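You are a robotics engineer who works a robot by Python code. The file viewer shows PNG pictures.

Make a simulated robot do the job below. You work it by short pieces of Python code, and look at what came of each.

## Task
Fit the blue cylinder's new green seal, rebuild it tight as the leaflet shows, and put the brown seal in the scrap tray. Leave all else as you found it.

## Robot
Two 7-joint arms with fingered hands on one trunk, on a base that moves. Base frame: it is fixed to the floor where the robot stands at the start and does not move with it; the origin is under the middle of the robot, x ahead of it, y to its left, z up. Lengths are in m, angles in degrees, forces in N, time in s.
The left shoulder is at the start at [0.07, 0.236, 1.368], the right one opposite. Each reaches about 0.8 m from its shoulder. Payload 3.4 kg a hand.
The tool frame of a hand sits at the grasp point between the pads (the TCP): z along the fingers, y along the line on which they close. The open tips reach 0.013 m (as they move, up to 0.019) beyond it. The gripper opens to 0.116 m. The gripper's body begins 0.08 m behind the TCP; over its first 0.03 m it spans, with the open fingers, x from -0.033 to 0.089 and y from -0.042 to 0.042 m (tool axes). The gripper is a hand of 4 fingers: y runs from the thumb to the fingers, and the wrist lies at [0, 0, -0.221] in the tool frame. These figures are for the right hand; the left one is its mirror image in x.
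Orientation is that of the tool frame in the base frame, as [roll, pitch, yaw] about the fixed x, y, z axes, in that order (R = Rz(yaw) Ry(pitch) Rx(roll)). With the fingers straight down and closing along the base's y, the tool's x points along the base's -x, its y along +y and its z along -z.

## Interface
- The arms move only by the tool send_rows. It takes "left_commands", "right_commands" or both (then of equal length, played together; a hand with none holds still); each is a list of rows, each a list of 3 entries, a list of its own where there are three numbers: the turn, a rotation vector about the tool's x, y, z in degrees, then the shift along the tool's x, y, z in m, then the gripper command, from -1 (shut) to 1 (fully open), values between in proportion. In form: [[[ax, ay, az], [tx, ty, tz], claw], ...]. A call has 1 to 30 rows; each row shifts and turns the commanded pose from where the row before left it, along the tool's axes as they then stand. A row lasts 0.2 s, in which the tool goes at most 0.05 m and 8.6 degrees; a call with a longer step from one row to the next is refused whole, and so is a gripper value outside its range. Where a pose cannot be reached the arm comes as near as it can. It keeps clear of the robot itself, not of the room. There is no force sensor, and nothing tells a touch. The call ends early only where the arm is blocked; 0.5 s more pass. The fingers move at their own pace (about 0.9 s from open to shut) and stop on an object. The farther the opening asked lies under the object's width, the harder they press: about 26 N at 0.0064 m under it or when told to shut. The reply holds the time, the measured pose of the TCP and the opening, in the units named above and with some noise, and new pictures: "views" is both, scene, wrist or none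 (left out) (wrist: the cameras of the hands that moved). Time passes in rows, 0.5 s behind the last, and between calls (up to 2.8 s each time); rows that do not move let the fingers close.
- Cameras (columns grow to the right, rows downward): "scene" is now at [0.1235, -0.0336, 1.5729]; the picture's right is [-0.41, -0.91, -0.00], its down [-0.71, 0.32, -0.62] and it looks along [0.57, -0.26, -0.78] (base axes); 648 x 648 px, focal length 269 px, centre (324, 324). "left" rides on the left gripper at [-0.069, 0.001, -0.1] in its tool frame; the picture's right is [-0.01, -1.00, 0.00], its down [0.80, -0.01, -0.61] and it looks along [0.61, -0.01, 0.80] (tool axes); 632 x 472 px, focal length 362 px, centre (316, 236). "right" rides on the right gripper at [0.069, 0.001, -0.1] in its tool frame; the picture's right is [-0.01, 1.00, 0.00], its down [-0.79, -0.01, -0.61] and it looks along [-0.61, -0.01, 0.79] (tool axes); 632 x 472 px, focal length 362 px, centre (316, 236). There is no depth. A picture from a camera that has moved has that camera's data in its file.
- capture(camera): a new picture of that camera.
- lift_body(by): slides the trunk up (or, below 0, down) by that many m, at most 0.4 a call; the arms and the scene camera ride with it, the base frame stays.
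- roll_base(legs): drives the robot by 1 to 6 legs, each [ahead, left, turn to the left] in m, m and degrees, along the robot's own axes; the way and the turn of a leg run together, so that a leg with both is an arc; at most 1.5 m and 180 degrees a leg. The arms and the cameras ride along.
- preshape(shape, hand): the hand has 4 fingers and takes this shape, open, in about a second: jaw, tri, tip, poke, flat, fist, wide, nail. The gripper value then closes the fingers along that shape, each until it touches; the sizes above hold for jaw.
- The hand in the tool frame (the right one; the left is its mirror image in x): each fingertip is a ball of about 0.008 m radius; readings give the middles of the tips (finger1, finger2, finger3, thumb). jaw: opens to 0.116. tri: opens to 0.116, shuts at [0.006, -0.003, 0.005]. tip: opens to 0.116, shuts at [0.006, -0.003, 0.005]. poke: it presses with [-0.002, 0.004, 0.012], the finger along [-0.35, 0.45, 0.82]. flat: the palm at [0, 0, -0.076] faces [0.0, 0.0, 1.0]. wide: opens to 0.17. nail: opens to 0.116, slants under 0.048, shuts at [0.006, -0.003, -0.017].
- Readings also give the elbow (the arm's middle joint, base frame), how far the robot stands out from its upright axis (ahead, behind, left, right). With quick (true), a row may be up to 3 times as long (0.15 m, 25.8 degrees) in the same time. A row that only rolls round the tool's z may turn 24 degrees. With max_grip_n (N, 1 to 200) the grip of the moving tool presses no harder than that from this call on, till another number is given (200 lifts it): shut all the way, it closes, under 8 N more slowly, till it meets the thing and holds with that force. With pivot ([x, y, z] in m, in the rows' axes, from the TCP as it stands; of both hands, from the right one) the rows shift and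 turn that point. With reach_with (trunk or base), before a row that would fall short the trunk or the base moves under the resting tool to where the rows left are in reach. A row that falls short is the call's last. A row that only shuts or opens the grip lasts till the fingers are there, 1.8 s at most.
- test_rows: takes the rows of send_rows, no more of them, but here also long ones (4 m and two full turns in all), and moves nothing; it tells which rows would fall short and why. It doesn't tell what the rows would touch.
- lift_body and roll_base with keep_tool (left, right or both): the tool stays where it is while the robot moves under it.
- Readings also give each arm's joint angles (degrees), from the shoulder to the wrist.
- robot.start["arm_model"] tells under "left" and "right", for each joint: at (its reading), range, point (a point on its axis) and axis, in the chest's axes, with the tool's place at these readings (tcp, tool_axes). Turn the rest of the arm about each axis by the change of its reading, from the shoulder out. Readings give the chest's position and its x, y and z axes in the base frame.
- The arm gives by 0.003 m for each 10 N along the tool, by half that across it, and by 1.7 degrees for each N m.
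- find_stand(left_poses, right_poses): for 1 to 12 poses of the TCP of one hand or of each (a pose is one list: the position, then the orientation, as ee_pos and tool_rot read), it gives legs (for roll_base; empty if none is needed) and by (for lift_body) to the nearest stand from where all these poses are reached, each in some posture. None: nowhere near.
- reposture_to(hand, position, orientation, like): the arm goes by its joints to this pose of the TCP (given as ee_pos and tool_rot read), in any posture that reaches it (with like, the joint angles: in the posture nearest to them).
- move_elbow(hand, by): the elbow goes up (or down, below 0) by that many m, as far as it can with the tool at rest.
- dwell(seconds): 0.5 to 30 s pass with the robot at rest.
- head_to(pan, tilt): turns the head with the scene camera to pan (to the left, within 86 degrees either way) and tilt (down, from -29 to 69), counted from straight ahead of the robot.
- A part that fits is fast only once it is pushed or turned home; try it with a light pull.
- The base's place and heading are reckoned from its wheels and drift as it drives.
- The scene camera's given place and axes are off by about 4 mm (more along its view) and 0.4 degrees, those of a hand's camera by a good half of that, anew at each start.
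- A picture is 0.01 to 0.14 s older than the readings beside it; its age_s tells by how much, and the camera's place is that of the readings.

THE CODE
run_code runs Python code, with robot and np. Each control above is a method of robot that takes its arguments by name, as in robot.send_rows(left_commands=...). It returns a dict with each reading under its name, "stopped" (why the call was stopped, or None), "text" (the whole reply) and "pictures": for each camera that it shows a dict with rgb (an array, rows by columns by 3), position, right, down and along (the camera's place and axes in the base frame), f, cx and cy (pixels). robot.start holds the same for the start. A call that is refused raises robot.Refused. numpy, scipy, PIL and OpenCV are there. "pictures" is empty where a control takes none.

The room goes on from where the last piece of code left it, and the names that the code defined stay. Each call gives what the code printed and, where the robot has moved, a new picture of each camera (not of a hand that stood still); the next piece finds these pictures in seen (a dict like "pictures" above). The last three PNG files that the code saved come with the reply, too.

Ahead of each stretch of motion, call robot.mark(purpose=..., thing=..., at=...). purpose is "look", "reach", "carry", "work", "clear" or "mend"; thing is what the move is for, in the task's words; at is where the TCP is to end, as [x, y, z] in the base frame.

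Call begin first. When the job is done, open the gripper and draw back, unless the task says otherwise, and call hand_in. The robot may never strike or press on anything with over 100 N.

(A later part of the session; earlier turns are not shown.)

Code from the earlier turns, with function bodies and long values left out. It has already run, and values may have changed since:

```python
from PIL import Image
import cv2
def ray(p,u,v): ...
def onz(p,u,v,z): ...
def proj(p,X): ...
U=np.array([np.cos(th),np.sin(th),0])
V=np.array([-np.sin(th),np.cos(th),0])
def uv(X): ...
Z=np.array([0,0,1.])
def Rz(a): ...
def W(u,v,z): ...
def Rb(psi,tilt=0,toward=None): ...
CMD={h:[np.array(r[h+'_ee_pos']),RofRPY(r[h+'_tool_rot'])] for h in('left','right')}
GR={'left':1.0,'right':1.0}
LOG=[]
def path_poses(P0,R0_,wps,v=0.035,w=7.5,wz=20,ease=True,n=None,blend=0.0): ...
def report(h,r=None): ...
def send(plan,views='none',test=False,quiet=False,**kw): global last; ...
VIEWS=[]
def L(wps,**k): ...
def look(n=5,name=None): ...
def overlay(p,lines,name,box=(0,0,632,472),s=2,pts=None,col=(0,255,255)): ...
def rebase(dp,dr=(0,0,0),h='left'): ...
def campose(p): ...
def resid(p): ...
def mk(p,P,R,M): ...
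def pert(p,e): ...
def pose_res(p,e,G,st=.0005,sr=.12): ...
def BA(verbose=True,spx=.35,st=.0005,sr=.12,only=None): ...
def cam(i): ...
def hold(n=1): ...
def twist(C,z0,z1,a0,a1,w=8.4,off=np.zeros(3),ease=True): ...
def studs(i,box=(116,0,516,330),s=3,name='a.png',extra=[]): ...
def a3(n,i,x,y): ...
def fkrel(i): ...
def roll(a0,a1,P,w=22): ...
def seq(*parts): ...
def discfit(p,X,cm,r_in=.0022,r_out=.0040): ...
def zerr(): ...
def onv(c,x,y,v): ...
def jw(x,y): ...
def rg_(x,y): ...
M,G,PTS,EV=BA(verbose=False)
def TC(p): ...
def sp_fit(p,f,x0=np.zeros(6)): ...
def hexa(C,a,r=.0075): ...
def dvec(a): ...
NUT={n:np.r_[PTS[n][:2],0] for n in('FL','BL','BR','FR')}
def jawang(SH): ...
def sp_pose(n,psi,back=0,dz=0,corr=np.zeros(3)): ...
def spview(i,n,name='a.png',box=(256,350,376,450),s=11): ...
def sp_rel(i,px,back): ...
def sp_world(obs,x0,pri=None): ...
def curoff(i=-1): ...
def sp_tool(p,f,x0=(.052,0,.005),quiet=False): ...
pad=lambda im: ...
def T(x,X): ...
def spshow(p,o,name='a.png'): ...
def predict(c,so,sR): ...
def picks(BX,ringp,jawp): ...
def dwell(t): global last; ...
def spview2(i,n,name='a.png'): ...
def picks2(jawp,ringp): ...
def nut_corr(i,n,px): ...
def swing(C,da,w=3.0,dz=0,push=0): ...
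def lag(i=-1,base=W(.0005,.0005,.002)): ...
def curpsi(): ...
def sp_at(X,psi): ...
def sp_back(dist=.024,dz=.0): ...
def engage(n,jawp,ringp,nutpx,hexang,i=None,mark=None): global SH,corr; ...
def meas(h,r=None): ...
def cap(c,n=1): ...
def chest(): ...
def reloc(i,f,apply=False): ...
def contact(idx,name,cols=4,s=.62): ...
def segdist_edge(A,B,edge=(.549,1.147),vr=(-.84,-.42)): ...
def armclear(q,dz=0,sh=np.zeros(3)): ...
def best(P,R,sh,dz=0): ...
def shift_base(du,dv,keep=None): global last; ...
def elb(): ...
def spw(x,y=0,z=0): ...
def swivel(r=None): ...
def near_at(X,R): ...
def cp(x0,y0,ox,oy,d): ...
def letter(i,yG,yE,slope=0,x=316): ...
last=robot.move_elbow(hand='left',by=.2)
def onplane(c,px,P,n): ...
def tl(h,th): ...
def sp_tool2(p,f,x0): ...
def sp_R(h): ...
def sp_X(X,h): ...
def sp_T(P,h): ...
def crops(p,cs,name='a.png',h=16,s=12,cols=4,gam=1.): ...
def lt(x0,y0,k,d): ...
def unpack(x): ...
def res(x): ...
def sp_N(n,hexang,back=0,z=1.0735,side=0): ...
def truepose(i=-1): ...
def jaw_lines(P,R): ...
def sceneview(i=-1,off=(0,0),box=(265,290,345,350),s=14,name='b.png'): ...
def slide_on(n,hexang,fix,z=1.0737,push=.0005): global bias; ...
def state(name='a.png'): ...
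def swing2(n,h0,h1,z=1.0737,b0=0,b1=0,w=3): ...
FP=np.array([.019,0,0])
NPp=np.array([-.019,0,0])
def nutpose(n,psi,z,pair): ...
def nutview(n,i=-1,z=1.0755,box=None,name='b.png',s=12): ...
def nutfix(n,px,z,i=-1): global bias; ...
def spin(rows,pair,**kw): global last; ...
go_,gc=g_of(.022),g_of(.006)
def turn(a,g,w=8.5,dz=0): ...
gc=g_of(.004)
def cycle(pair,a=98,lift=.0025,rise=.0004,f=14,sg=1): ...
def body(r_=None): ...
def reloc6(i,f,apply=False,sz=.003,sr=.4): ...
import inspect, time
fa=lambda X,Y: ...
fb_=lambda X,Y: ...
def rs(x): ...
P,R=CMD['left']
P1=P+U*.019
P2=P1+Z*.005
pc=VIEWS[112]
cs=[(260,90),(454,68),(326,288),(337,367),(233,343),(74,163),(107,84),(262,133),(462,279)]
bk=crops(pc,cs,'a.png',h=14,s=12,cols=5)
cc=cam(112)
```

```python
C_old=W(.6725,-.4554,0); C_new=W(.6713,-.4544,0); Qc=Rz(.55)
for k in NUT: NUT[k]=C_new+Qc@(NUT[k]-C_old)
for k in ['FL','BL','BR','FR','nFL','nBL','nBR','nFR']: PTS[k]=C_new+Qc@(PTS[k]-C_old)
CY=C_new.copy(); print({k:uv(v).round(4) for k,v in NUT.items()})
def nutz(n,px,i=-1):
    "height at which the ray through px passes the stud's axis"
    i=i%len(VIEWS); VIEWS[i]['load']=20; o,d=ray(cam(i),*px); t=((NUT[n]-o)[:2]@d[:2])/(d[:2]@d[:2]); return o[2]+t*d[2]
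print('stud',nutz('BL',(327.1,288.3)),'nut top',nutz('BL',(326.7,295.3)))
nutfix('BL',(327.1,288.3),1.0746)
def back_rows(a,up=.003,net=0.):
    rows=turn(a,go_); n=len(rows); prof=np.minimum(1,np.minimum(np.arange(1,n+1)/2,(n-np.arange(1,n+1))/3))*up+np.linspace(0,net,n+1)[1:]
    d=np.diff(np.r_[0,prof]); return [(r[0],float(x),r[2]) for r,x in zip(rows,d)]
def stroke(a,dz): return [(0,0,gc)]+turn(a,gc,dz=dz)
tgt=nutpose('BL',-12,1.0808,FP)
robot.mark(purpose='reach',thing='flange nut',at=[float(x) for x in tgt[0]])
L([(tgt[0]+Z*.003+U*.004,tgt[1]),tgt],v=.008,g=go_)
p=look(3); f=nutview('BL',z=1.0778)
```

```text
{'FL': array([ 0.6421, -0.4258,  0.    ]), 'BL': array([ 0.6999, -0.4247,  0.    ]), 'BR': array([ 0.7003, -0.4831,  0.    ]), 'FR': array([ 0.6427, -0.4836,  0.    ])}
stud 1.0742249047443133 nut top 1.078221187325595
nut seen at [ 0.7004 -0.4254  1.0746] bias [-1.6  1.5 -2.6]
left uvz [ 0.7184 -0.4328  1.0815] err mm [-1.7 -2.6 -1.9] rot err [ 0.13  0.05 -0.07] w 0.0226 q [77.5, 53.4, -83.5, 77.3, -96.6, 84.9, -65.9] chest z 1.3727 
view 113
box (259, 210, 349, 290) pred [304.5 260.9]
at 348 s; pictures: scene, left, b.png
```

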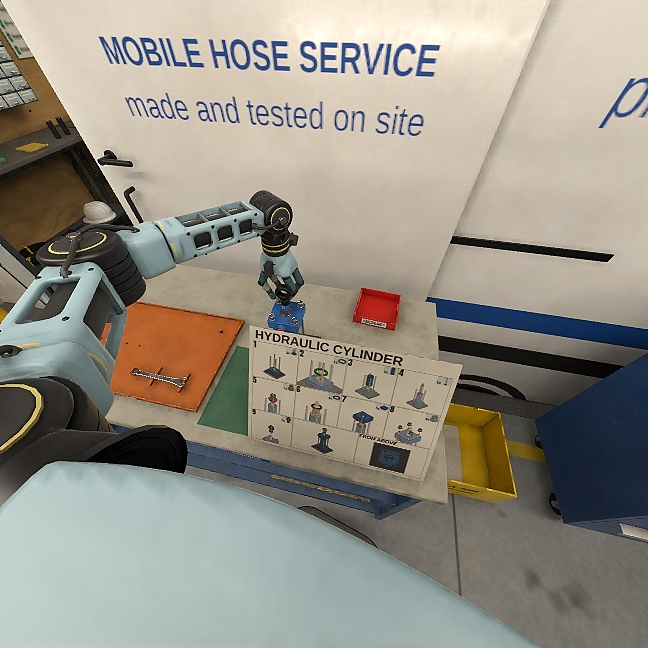

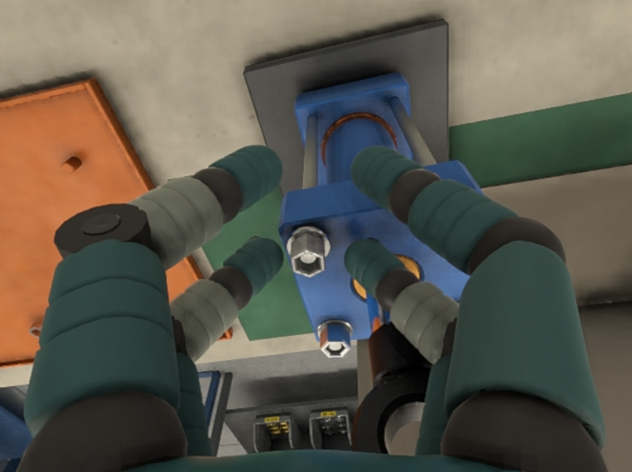

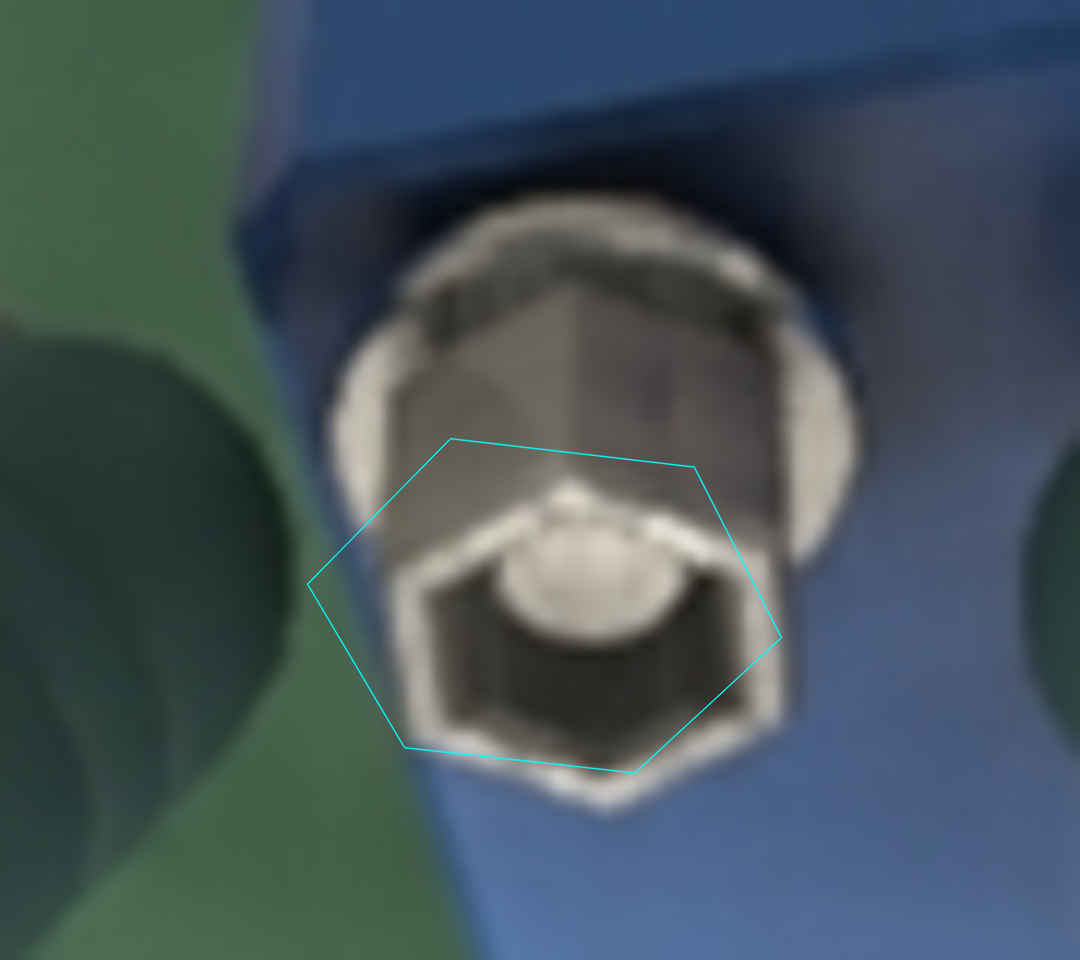

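```python
nutfix('BL',f(590,572),1.0746)
tgt=nutpose('BL',-12,1.0812,FP)
robot.mark(purpose='work',thing='flange nut',at=[float(x) for x in nutpose('BL',86,1.082,FP)[0]])
send(seq(([tgt],go_)),quiet=True)
spin(stroke(98,.0008)+[(0,0,go_)]+back_rows(-98,net=-.0004),FP,max_grip_n=14); body()
spin(stroke(98,.0008),FP); body(); report('left')
p=look(3); f=nutview('BL',z=1.0785)
```

```text
nut seen at [ 0.6987 -0.4257  1.0746] bias [-0.1 -1.2 -2. ]
356.3 err [-0.8 -1.7 -1. ] chest [ 0.1192 -0.6518  1.3726] [-0.0303, -0.6626, -24.9] tilt [ 2.9 -1. ]
360.2 err [ 0.8 -2.  -2.8] chest [ 0.1199 -0.652   1.3718] [-0.0303, -0.6626, -24.9] tilt [ 3.5 -1.4]
left uvz [ 0.7022 -0.4066  1.0816] err mm [ 0.8 -2.  -2.8] rot err [ 0.13 -0.25 -0.47] w 0.0092 q [74.6, 60.1, -80.4, 84.0, -97.6, 85.2, 31.7] chest z 1.3718 
view 114
box (270, 208, 360, 288) pred [315.1 258. ]
at 360 s; pictures: scene, left, b.png
```

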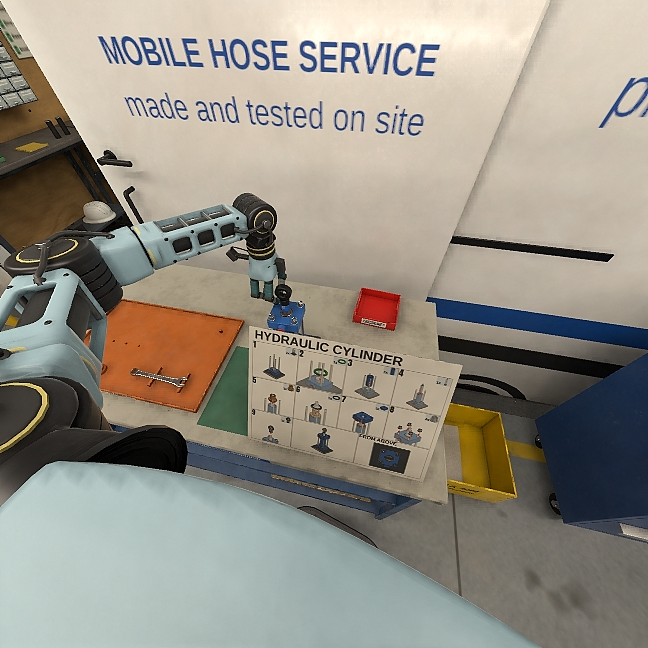

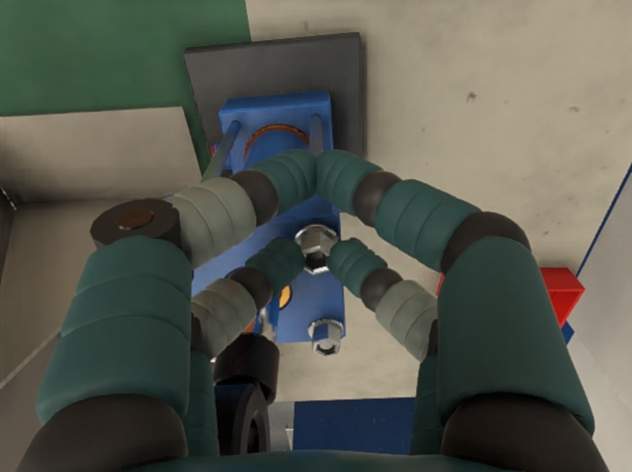

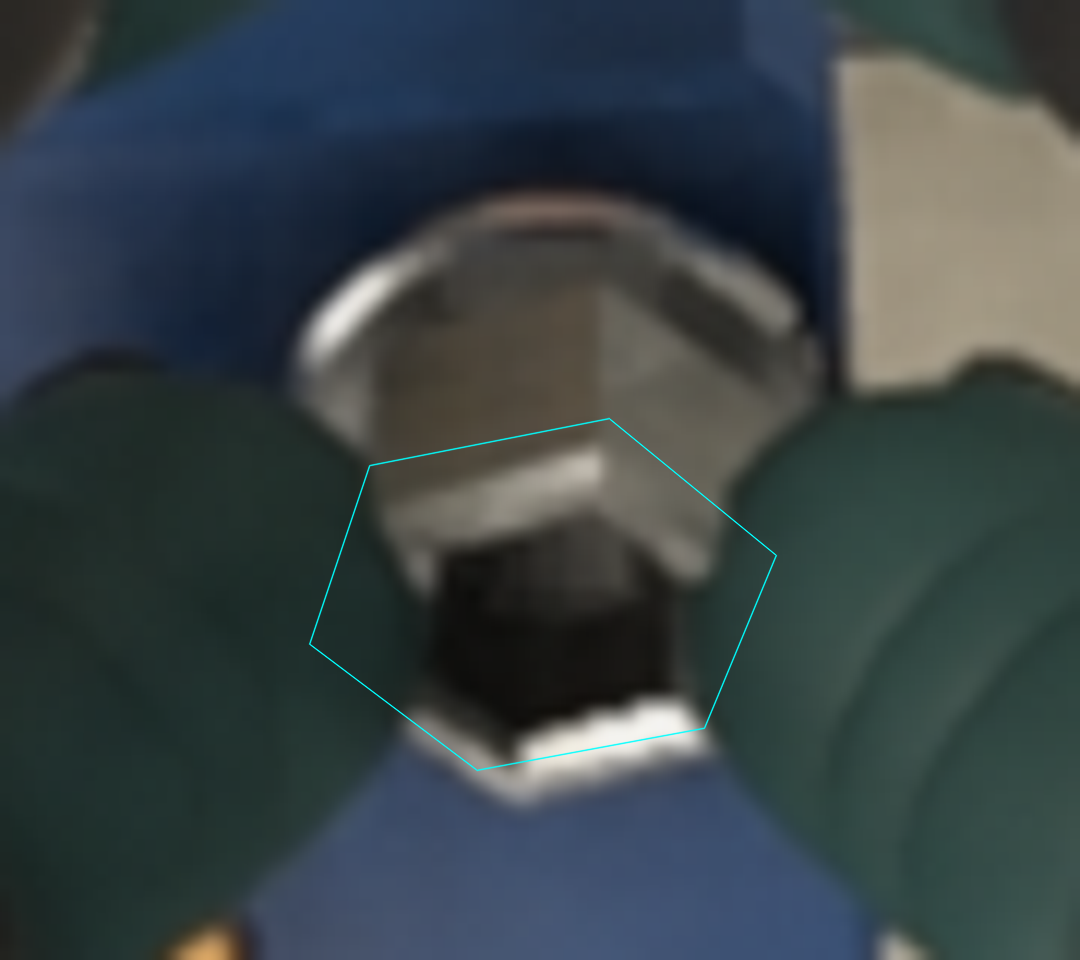

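```python
def nutcrop(i,n='BL',z=1.076,h=34,s=9):
    VIEWS[i]['load']=20; q=proj(cam(i),NUT[n]+Z*z); return overlay(VIEWS[i],[],None,(q[0]-h,q[1]-h-6,q[0]+h,q[1]+h-6),s)
def strip(idx,n='BL',name='a.png',cols=3,**k):
    ims=[nutcrop(i,n,**k) for i in idx]; hh=min(im.shape[0] for im in ims); ww=min(im.shape[1] for im in ims); ims=[im[:hh,:ww].copy() for im in ims]
    for im,i in zip(ims,idx): cv2.putText(im,str(i),(5,25),cv2.FONT_HERSHEY_SIMPLEX,.8,(255,255,0),2)
    while len(ims)%cols: ims.append(ims[0]*0)
    Image.fromarray(np.vstack([np.hstack(ims[i:i+cols]) for i in range(0,len(ims),cols)])).save(name)
for k in range(2):
    spin([(0,0,go_)]+back_rows(-98,net=-.0004),FP); body(); look(3)
    spin(stroke(98,.0008),FP); body(); print(last['left_grip_width']); look(3)
strip([113,115,117,114,116,118],h=28)
```

```text
364.2 err [-0.7 -1.4  0.7] chest [ 0.1187 -0.6521  1.3711] [-0.0303, -0.6626, -24.9] tilt [ 2.9 -1. ]
view 115
368.2 err [ 0.9 -3.3  2.3] chest [ 0.117  -0.6528  1.3721] [-0.0303, -0.6626, -24.9] tilt [ 1.8 -1.4]
0.0072
view 116
372.2 err [-1.8 -2.4  0.1] chest [ 0.1191 -0.6526  1.3677] [-0.0303, -0.6626, -24.9] tilt [ 3. -1.]
view 117
380.3 err [-0.  -3.5  2.7] chest [ 0.1173 -0.6525  1.3664] [-0.0303, -0.6626, -24.9] tilt [ 2.2 -1.3]
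0.0079
view 118
at 380 s; pictures: scene, left, a.png
```

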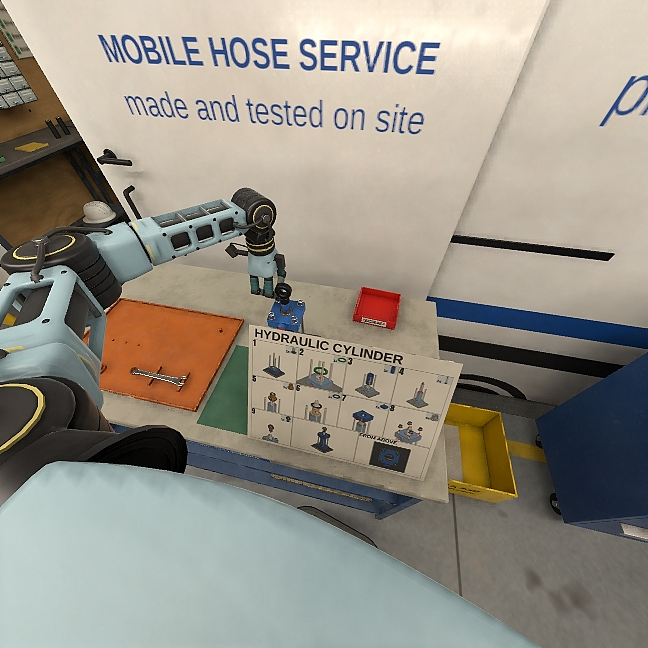

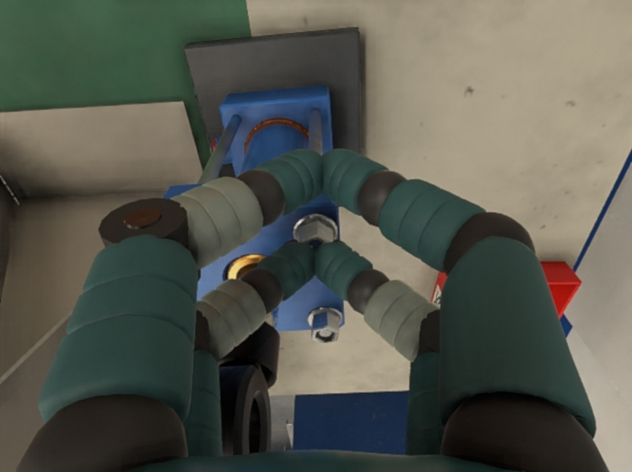

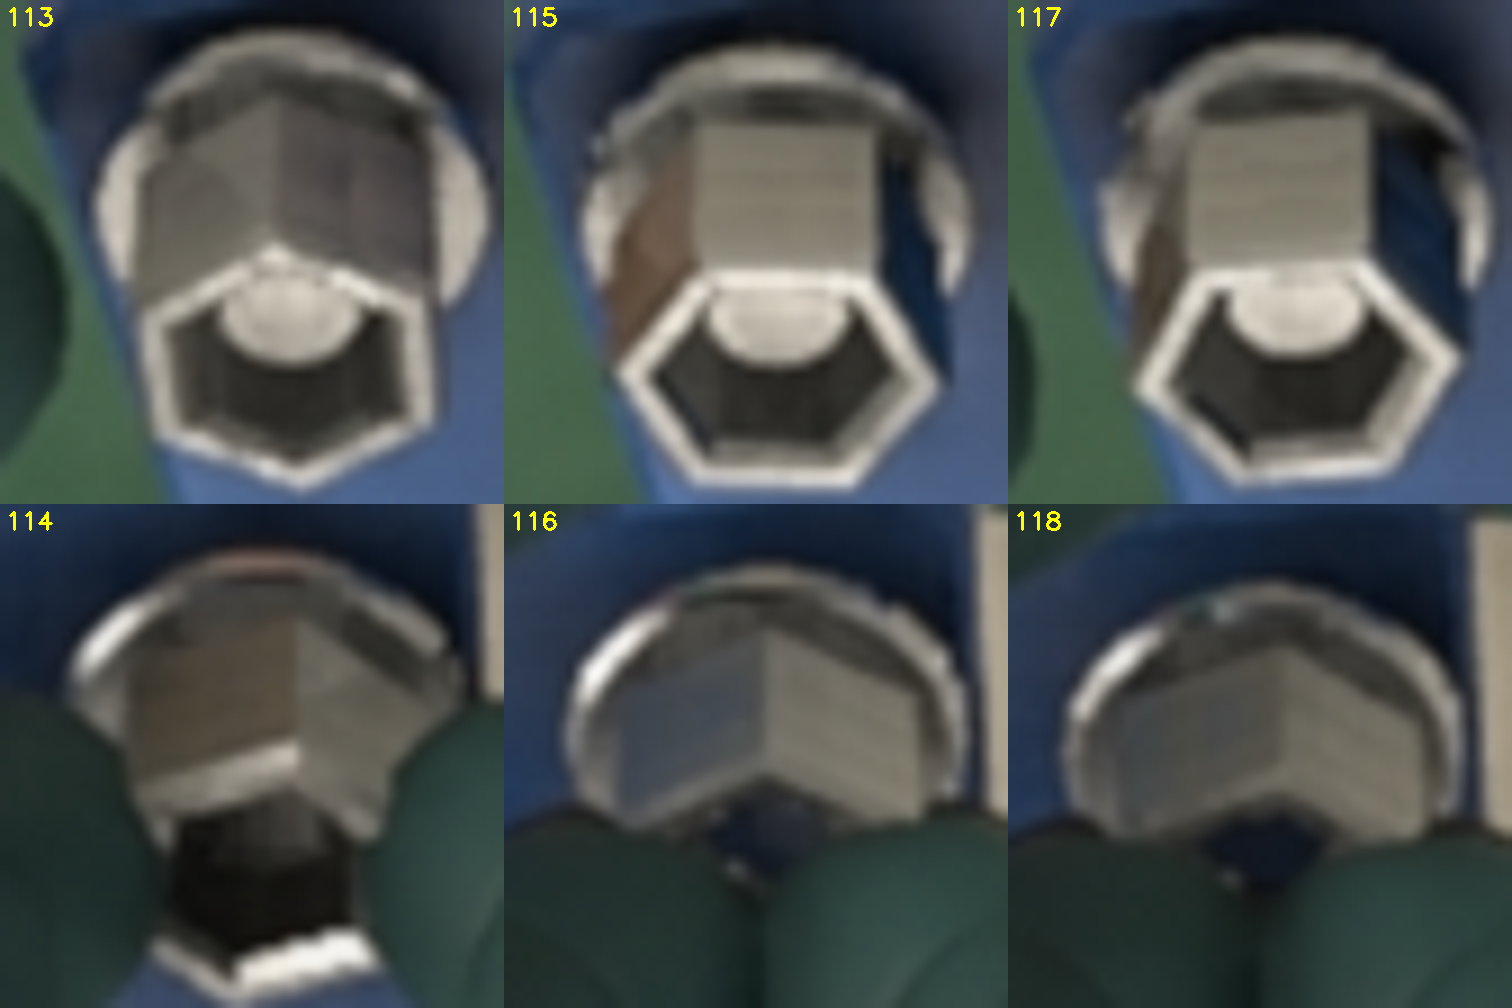

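```python
def est(n=4):
    "averaged true pose of the resting left hand"
    p=look(n); return truepose(-1)
def onto(n,z,pair,dxy=np.zeros(3)):
    "one row that puts the pinch on the stud's axis at TCP height z, by the readings"
    P,R=truepose(-1); e=(NUT[n]+dxy+Z*z)-(P+R@pair); print('corr',(uv(e)*1000).round(1),'chest z',last['chest position'][2])
    return R.T@e
def spin2(first,rows,pair,g0=None,**kw):
    "like spin, with a first row that only shifts (tool axes)"
    global last
    g0=GR['left'] if g0 is None else g0
    out=[[[0,0,0],[float(x) for x in first],float(g0)]]+[[[0,0,float(-a)],[0,0,float(-dz)],float(g)] for a,dz,g in rows]
    assert len(out)<=30
    last=robot.send_rows(left_commands=out,pivot=[float(x) for x in pair],**kw)
    P,R=CMD['left']; C=P+R@pair+R@first
    for a,dz,g in rows: R=R@Rz(-a); C=C-R[:,2]*dz; GR['left']=g
    CMD['left']=[C-R@pair,R]; LOG.append(({h:(CMD[h][0].copy(),CMD[h][1].copy()) for h in CMD},{k_:v for k_,v in last.items() if k_!='pictures'}))
    if last['stopped']: print('STOPPED',last['text'])
idx=[]
spin([(0,0,go_)]+back_rows(-98,up=.001,net=-.001),FP); body(); look(3); idx.append(len(VIEWS)-1)
spin2(onto('BL',1.0806,FP),stroke(98,.0005),FP); body(); print(last['left_grip_width'],uv(meas('left')[0])); look(3); idx.append(len(VIEWS)-1)
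spin([(0,0,go_)]+back_rows(-98,up=.002,net=.001),FP); body(); look(3); idx.append(len(VIEWS)-1)
spin2(onto('BL',1.081,FP),stroke(98,.0005),FP); body(); print(last['left_grip_width'],uv(meas('left')[0])); look(3); idx.append(len(VIEWS)-1)
strip([117,idx[0],idx[2],114,idx[1],idx[3]],h=28)
```

```text
384.3 err [-0.4 -1.4  0.2] chest [ 0.1181 -0.6521  1.3686] [-0.0303, -0.6626, -24.9] tilt [ 2.9 -0.9]
view 119
corr [ 0.   0.1 -3.8] chest z 1.3686
392.6 err [-1.7 -3.1 -0.1] chest [ 0.1181 -0.6528  1.3691] [-0.0303, -0.6626, -24.9] tilt [ 3.1 -1.3]
0.0108 [ 0.6997 -0.4076  1.0808]
view 120
397.4 err [ 0.1 -1.  -0.9] chest [ 0.1177 -0.6524  1.3694] [-0.0303, -0.6626, -24.9] tilt [ 2.9 -0.9]
view 121
corr [-0.2  0.3 -0.9] chest z 1.3694
401.5 err [ 0.1 -2.1 -1.5] chest [ 0.1178 -0.6521  1.3714] [-0.0303, -0.6626, -24.9] tilt [ 2.8 -1.4]
0.0086 [ 0.7014 -0.4063  1.08  ]
view 122
at 401 s; pictures: scene, left, a.png
```

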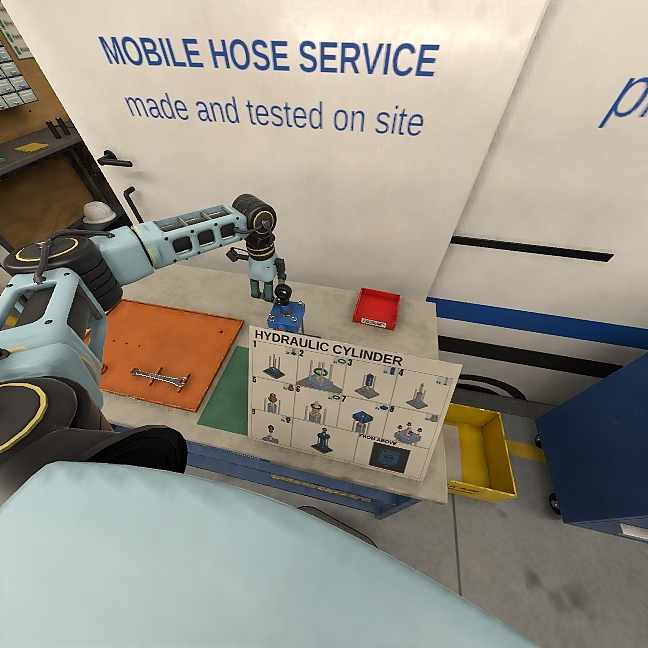

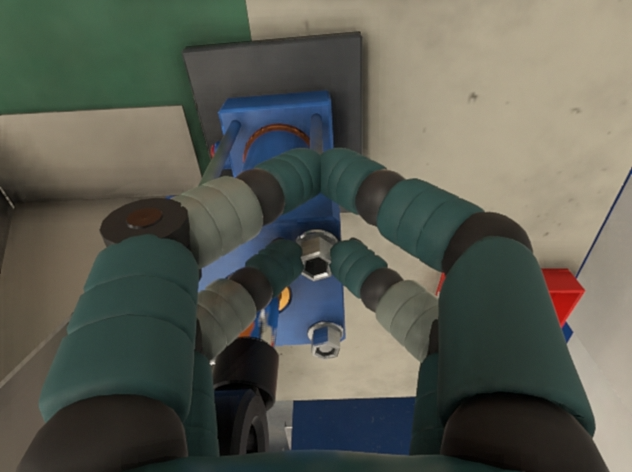

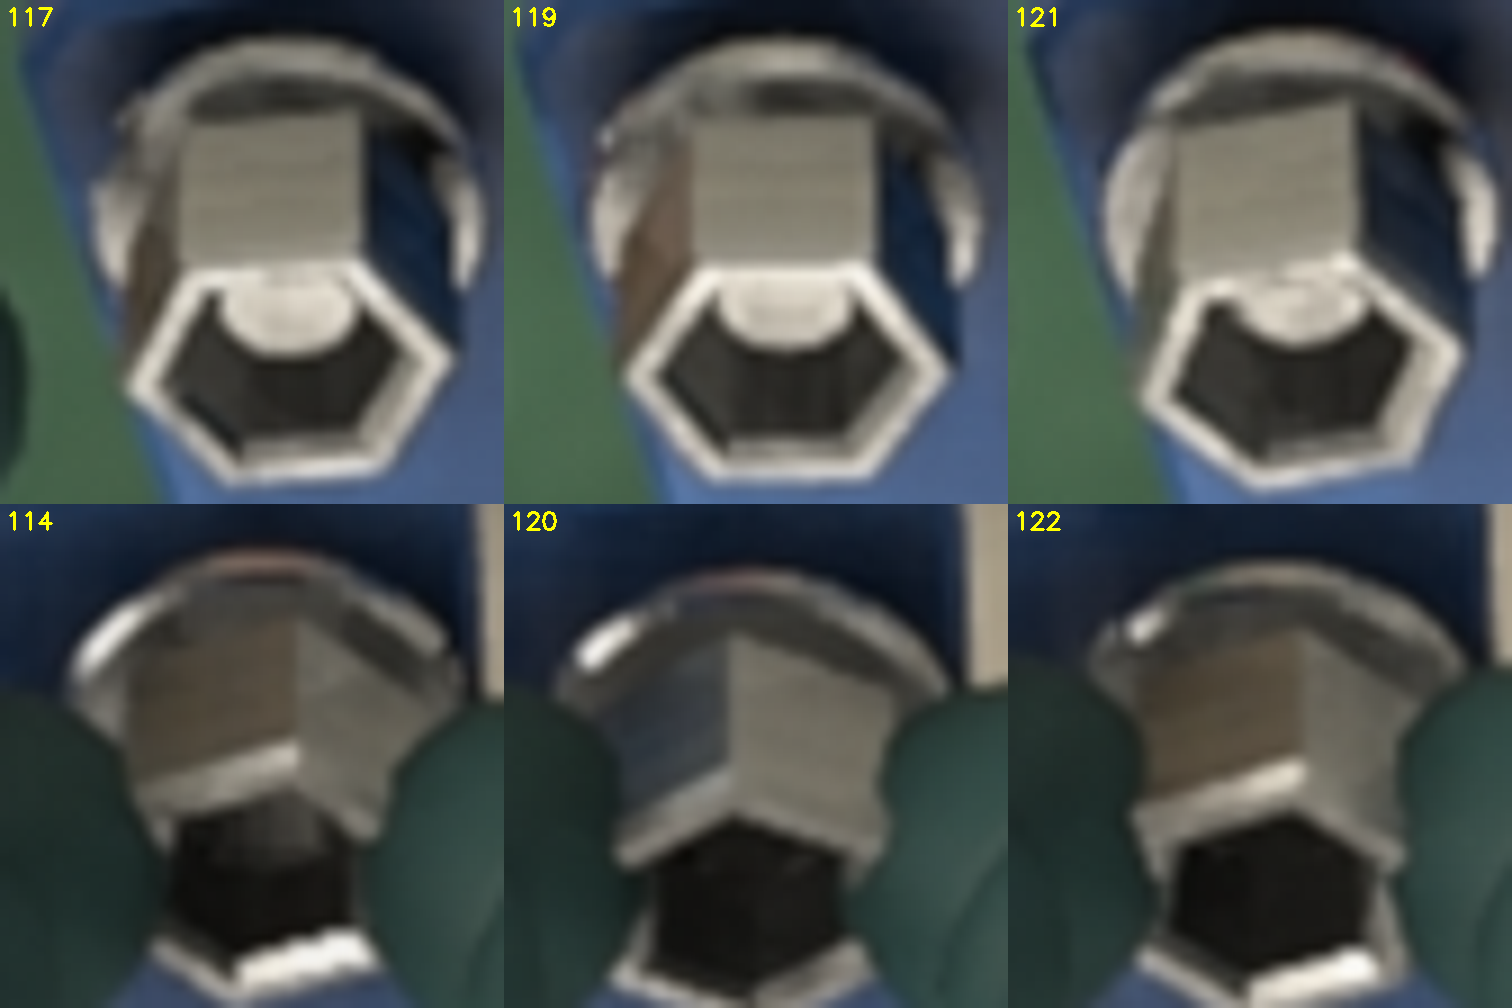

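```python
def cycles(n,zs,pair,a=98,dz=.0006,net=.0008,dxy=np.zeros(3),first_back=True,**kw):
    io,ic=[],[]
    for k,z in enumerate(zs):
        if k or first_back:
            spin([(0,0,go_)]+back_rows(-a,up=.002,net=net),pair)
            if last['stopped']: break
            look(2)
        io.append(len(VIEWS)-1)
        spin2(onto(n,z,pair,dxy),stroke(a,dz),pair,**kw); look(2); ic.append(len(VIEWS)-1)
        print('  t',last['time_s'],'w',last['left_grip_width'],'z',round(truepose()[0][2],4),'tilt',np.round(np.array(last['chest axes'])[2,:2]*1000,1))
        if last['stopped']: break
    return io,ic
io,ic=cycles('BL',[1.0815,1.082,1.0823],FP); strip(io+ic,h=28,z=1.077)
```

```text
view 123
corr [1.  0.5 0.2] chest z 1.3669
view 124
  t 409.5 w 0.0106 z 1.0808 tilt [3.3 0.1]
view 125
corr [-0.6 -0.7 -0.5] chest z 1.3712
view 126
  t 422.3 w 0.0096 z 1.0812 tilt [ 3.3 -1.1]
view 127
corr [ 0.5  1.3 -2.7] chest z 1.3721
view 128
  t 434.6 w 0.0092 z 1.0806 tilt [ 2.1 -1.2]
at 435 s; pictures: scene, a.png
```

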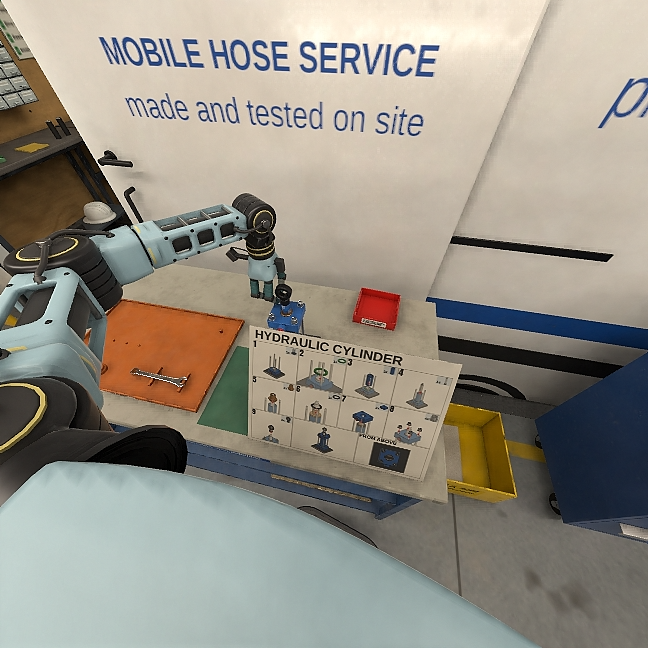

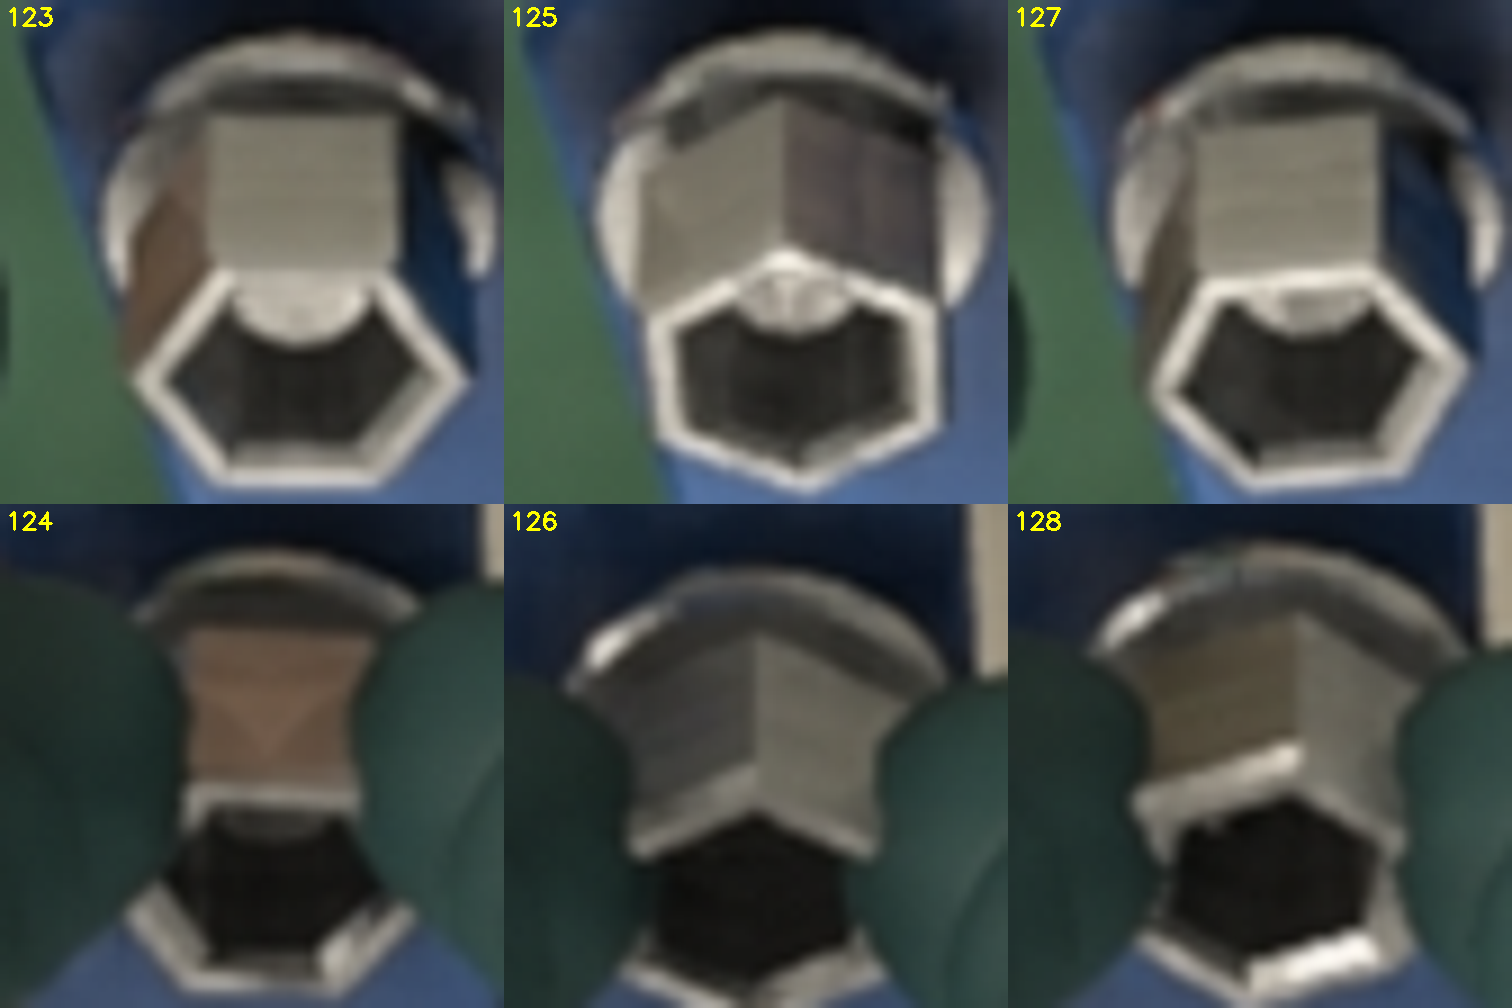

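```python
def back_rows(a,up=.002,net=0.,w=15):
    rows=turn(a,go_,w=w); n=len(rows); prof=np.minimum(1,np.minimum(np.arange(1,n+1)/1.5,(n-np.arange(1,n+1))/2))*up+np.linspace(0,net,n+1)[1:]
    d=np.diff(np.r_[0,prof]); return [(r[0],float(x),r[2]) for r,x in zip(rows,d)]
def cycles(n,zs,pair,a=98,dz=.0006,net=.0005,dxy=np.zeros(3),first_back=True,**kw):
    io,ic=[],[]
    for k,z in enumerate(zs):
        if k or first_back:
            spin([(0,0,go_)]+back_rows(-a,up=.002,net=net),pair,quick=True)
            if last['stopped']: break
            t0=last['time_s']; look(2)
        io.append(len(VIEWS)-1)
        spin2(onto(n,z,pair,dxy),stroke(a,dz),pair,**kw); look(2); ic.append(len(VIEWS)-1)
        print('  t',last['time_s'],'w',last['left_grip_width'],'z',round(truepose()[0][2],4),'tilt',np.round(np.array(last['chest axes'])[2,:2]*1000,1))
        if last['stopped']: break
    return io,ic
t0=time.time()
io,ic=cycles('BL',[1.0826,1.083,1.0833,1.0836],FP); strip(io+ic,h=26,z=1.078,cols=4,s=8); print(time.time()-t0)
print([r['time_s'] for c,r in LOG[-9:]])
```

```text
view 129
corr [-1.3 -0.7  1.4] chest z 1.3719
view 130
  t 445.9 w 0.0112 z 1.0832 tilt [ 2.7 -1. ]
view 131
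corr [-0.2  1.2 -1. ] chest z 1.37
view 132
  t 453.4 w 0.0098 z 1.084 tilt [ 2.8 -0.8]
view 133
corr [ 0.2 -2.9 -1.1] chest z 1.3709
view 134
  t 460.4 w 0.0082 z 1.0821 tilt [ 2.7 -1.2]
view 135
corr [0.9 0.3 0.6] chest z 1.3709
view 136
  t 467.5 w 0.0087 z 1.0821 tilt [ 2.6 -0.7]
136.60614466667175
[434.6, 437.7, 445.9, 449.5, 453.4, 456.4, 460.4, 463.4, 467.5]
at 468 s; pictures: scene, a.png
```

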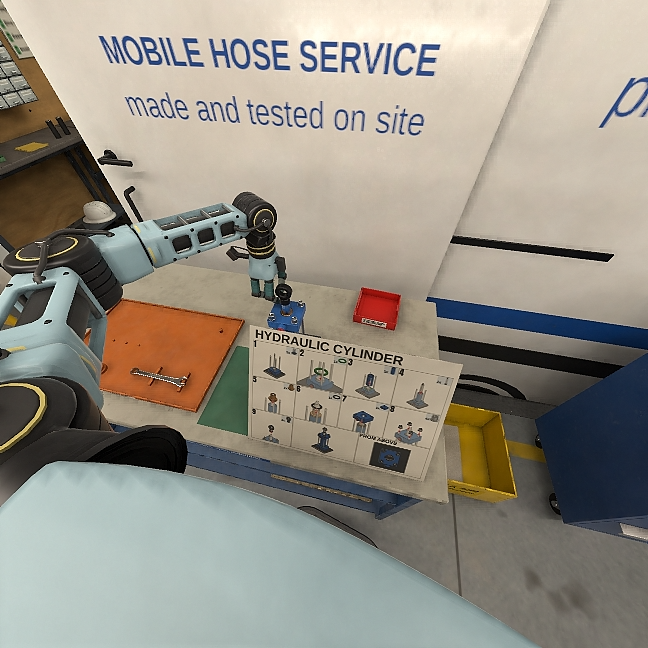

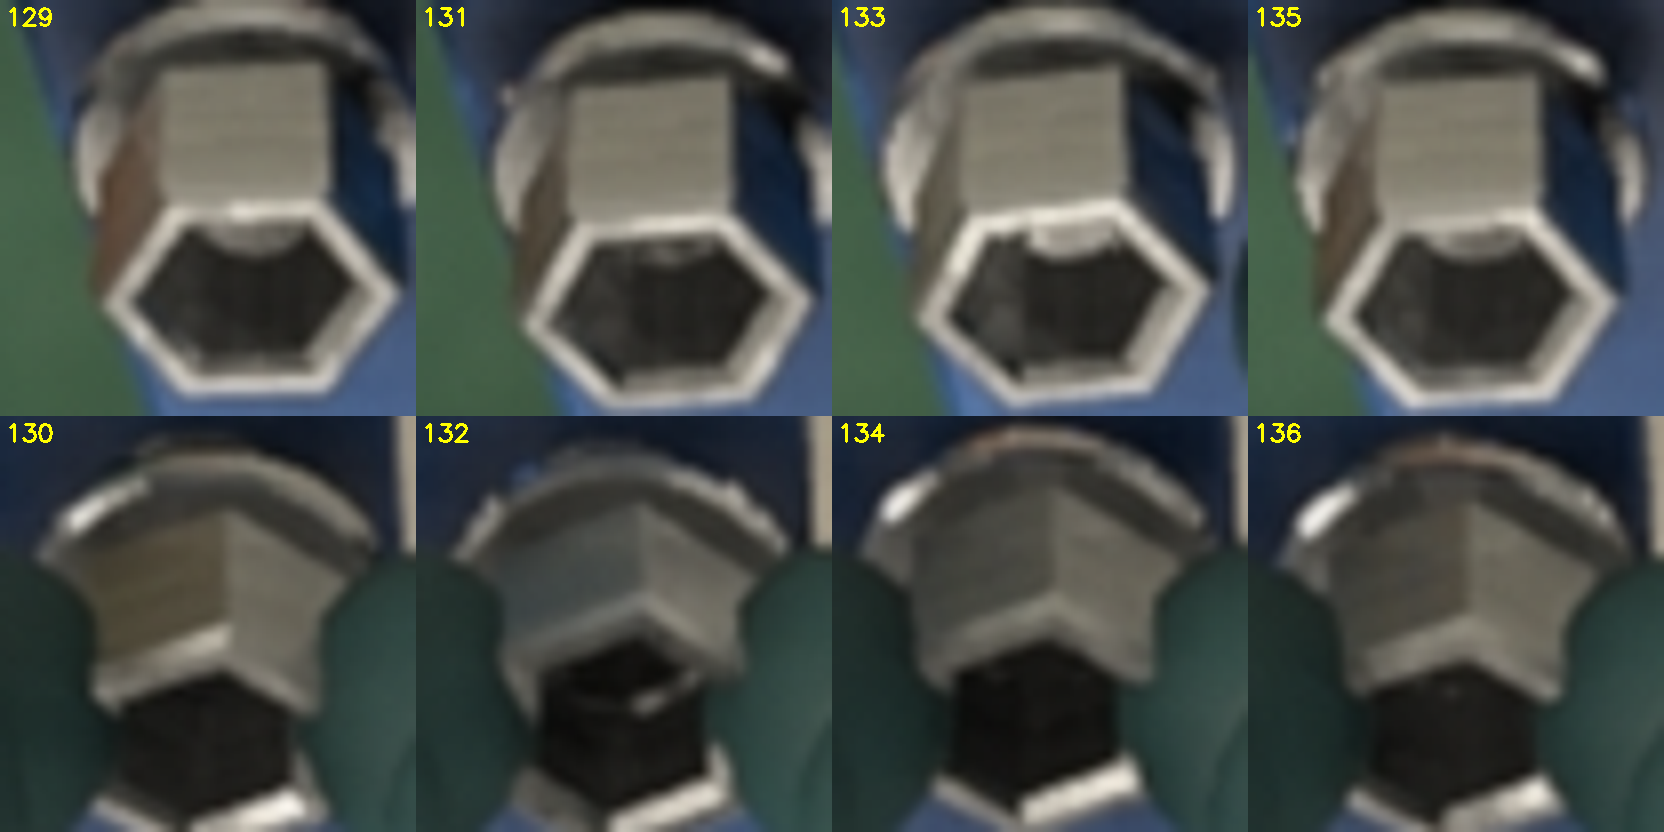

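```python
P,R=CMD['left']
robot.mark(purpose='carry',thing='flange nut',at=[float(x) for x in P+Z*.012])
L([(P+Z*.004,R)],n=3); t0=time.time(); look(1); print(time.time()-t0); strip([136,137],h=40,z=1.078,cols=2,s=8); body()
```

```text
left uvz [ 0.701  -0.4058  1.0872] err mm [-0.7 -0.7 -3.9] rot err [-0.28 -0.23 -0.07] w 0.0087 q [76.0, 60.3, -81.3, 83.8, -96.4, 85.4, 31.7] chest z 1.3699 
view 137
2.0421628952026367
468.7 err [-0.7 -0.7 -3.9] chest [ 0.1181 -0.6531  1.3699] [-0.0303, -0.6626, -24.9] tilt [ 2.9 -0.8]
at 469 s; pictures: scene, left, a.png
```

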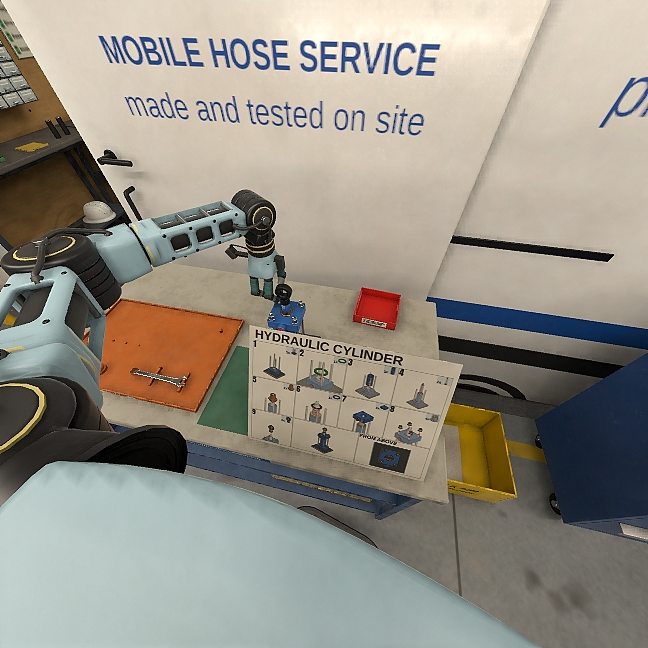

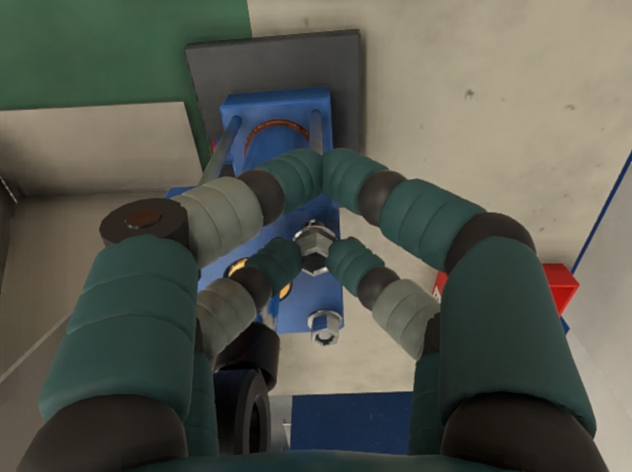

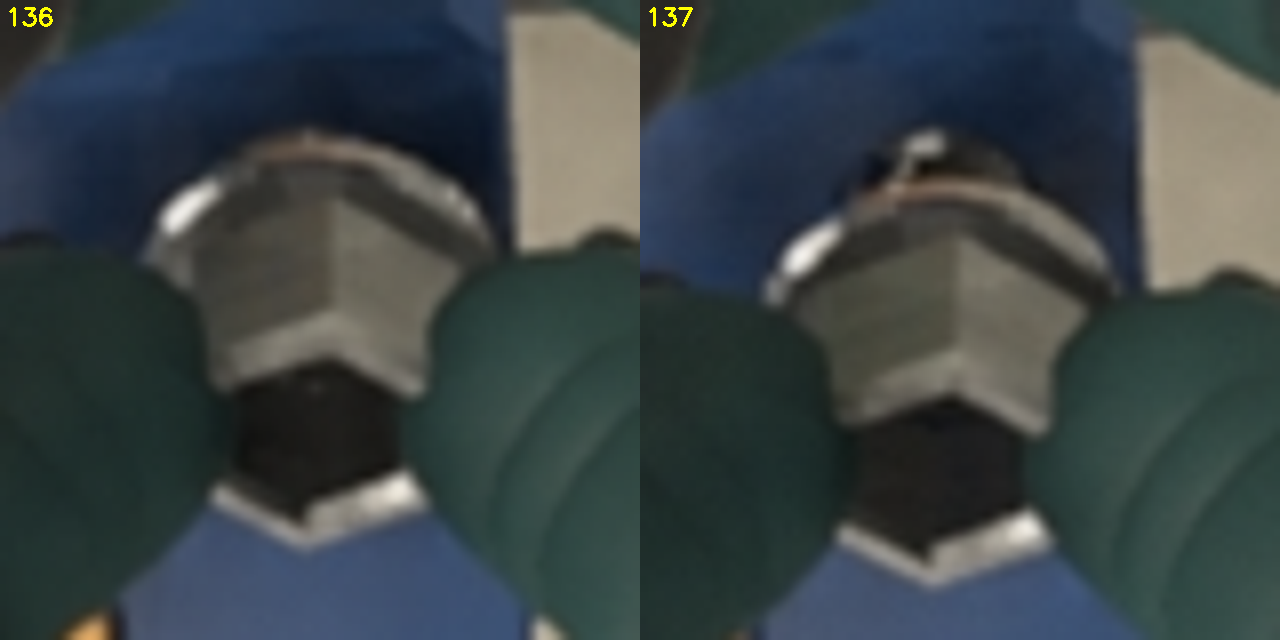

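```python
SPOT={'BL':(W(.572,-.222,0),86,FP),'BR':(W(.622,-.218,0),10,FP),'FR':(W(.640,-.150,0),82,NPp),'FL':(W(.590,-.140,0),10,NPp)}
def spotpose(n,z): X,ps,pair=SPOT[n]; R=Rb(ps); return (X+Z*z-R@pair,R)
P,R=CMD['left']; T1=spotpose('BL',.912)
robot.mark(purpose='carry',thing='flange nut',at=[float(x) for x in spotpose('BL',.901)[0]])
up=path_poses(P,R,[(P+Z*.012,R)],n=2)
way=path_poses(P+Z*.012,R,[(P+Z*.018+V*.06-U*.01,R),(T1[0]+Z*.05,T1[1]),T1],v=.035,blend=.7)
send(seq((up+way,gc))); elb(); p=look(2)
```

```text
left uvz [ 0.5711 -0.204   0.9092] err mm [-2.2 -0.9 -2.8] rot err [-0.28 -0.23 -0.07] w 0.0087 q [50.9, 83.0, -91.8, 82.3, -88.9, 48.8, 7.3] chest z 1.3694 
elbow [ 0.339 -0.183  1.327] wrist [ 0.57  -0.203  1.13 ] forearm-leaflet 0.218
view 138
at 473 s; pictures: scene, left
```

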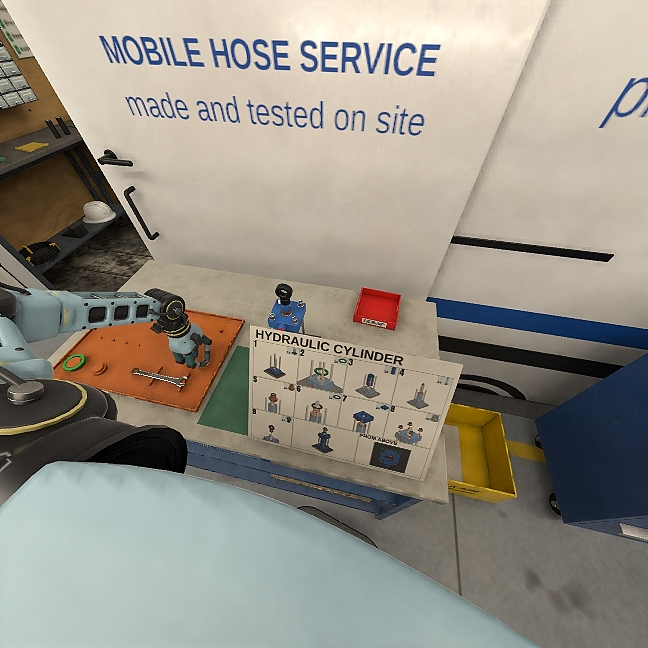

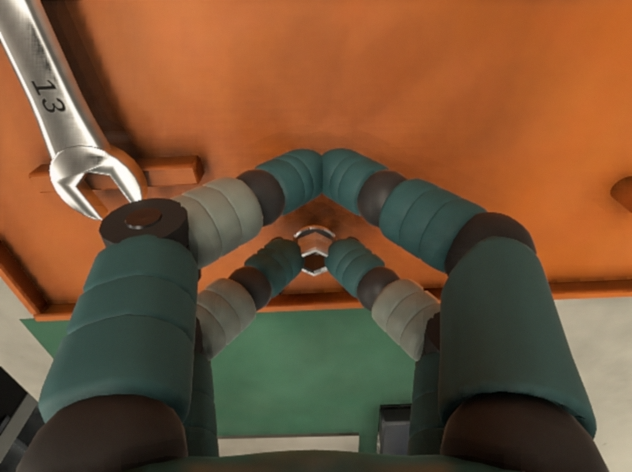

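```python
def setdown(zt=.9008):
    P,R=CMD['left']; dz=zt-truepose()[0][2]; Pd=P+Z*dz
    send(seq((path_poses(P,R,[(Pd,R)],n=3),gc),([(Pd,R)],go_)),quiet=True); report('left'); look(1)
setdown(); PARK={'BL':len(VIEWS)-1}
overlay(VIEWS[-1],[],'a.png',(256,200,376,300),8)
```

```text
left uvz [ 0.5717 -0.2048  0.9006] err mm [-1.7 -1.7 -2.9] rot err [-0.25 -0.13 -0.07] w 0.0219 q [50.1, 81.5, -92.0, 80.7, -88.7, 47.8, 7.2] chest z 1.3694 
view 139
at 474 s; pictures: scene, left, a.png
```

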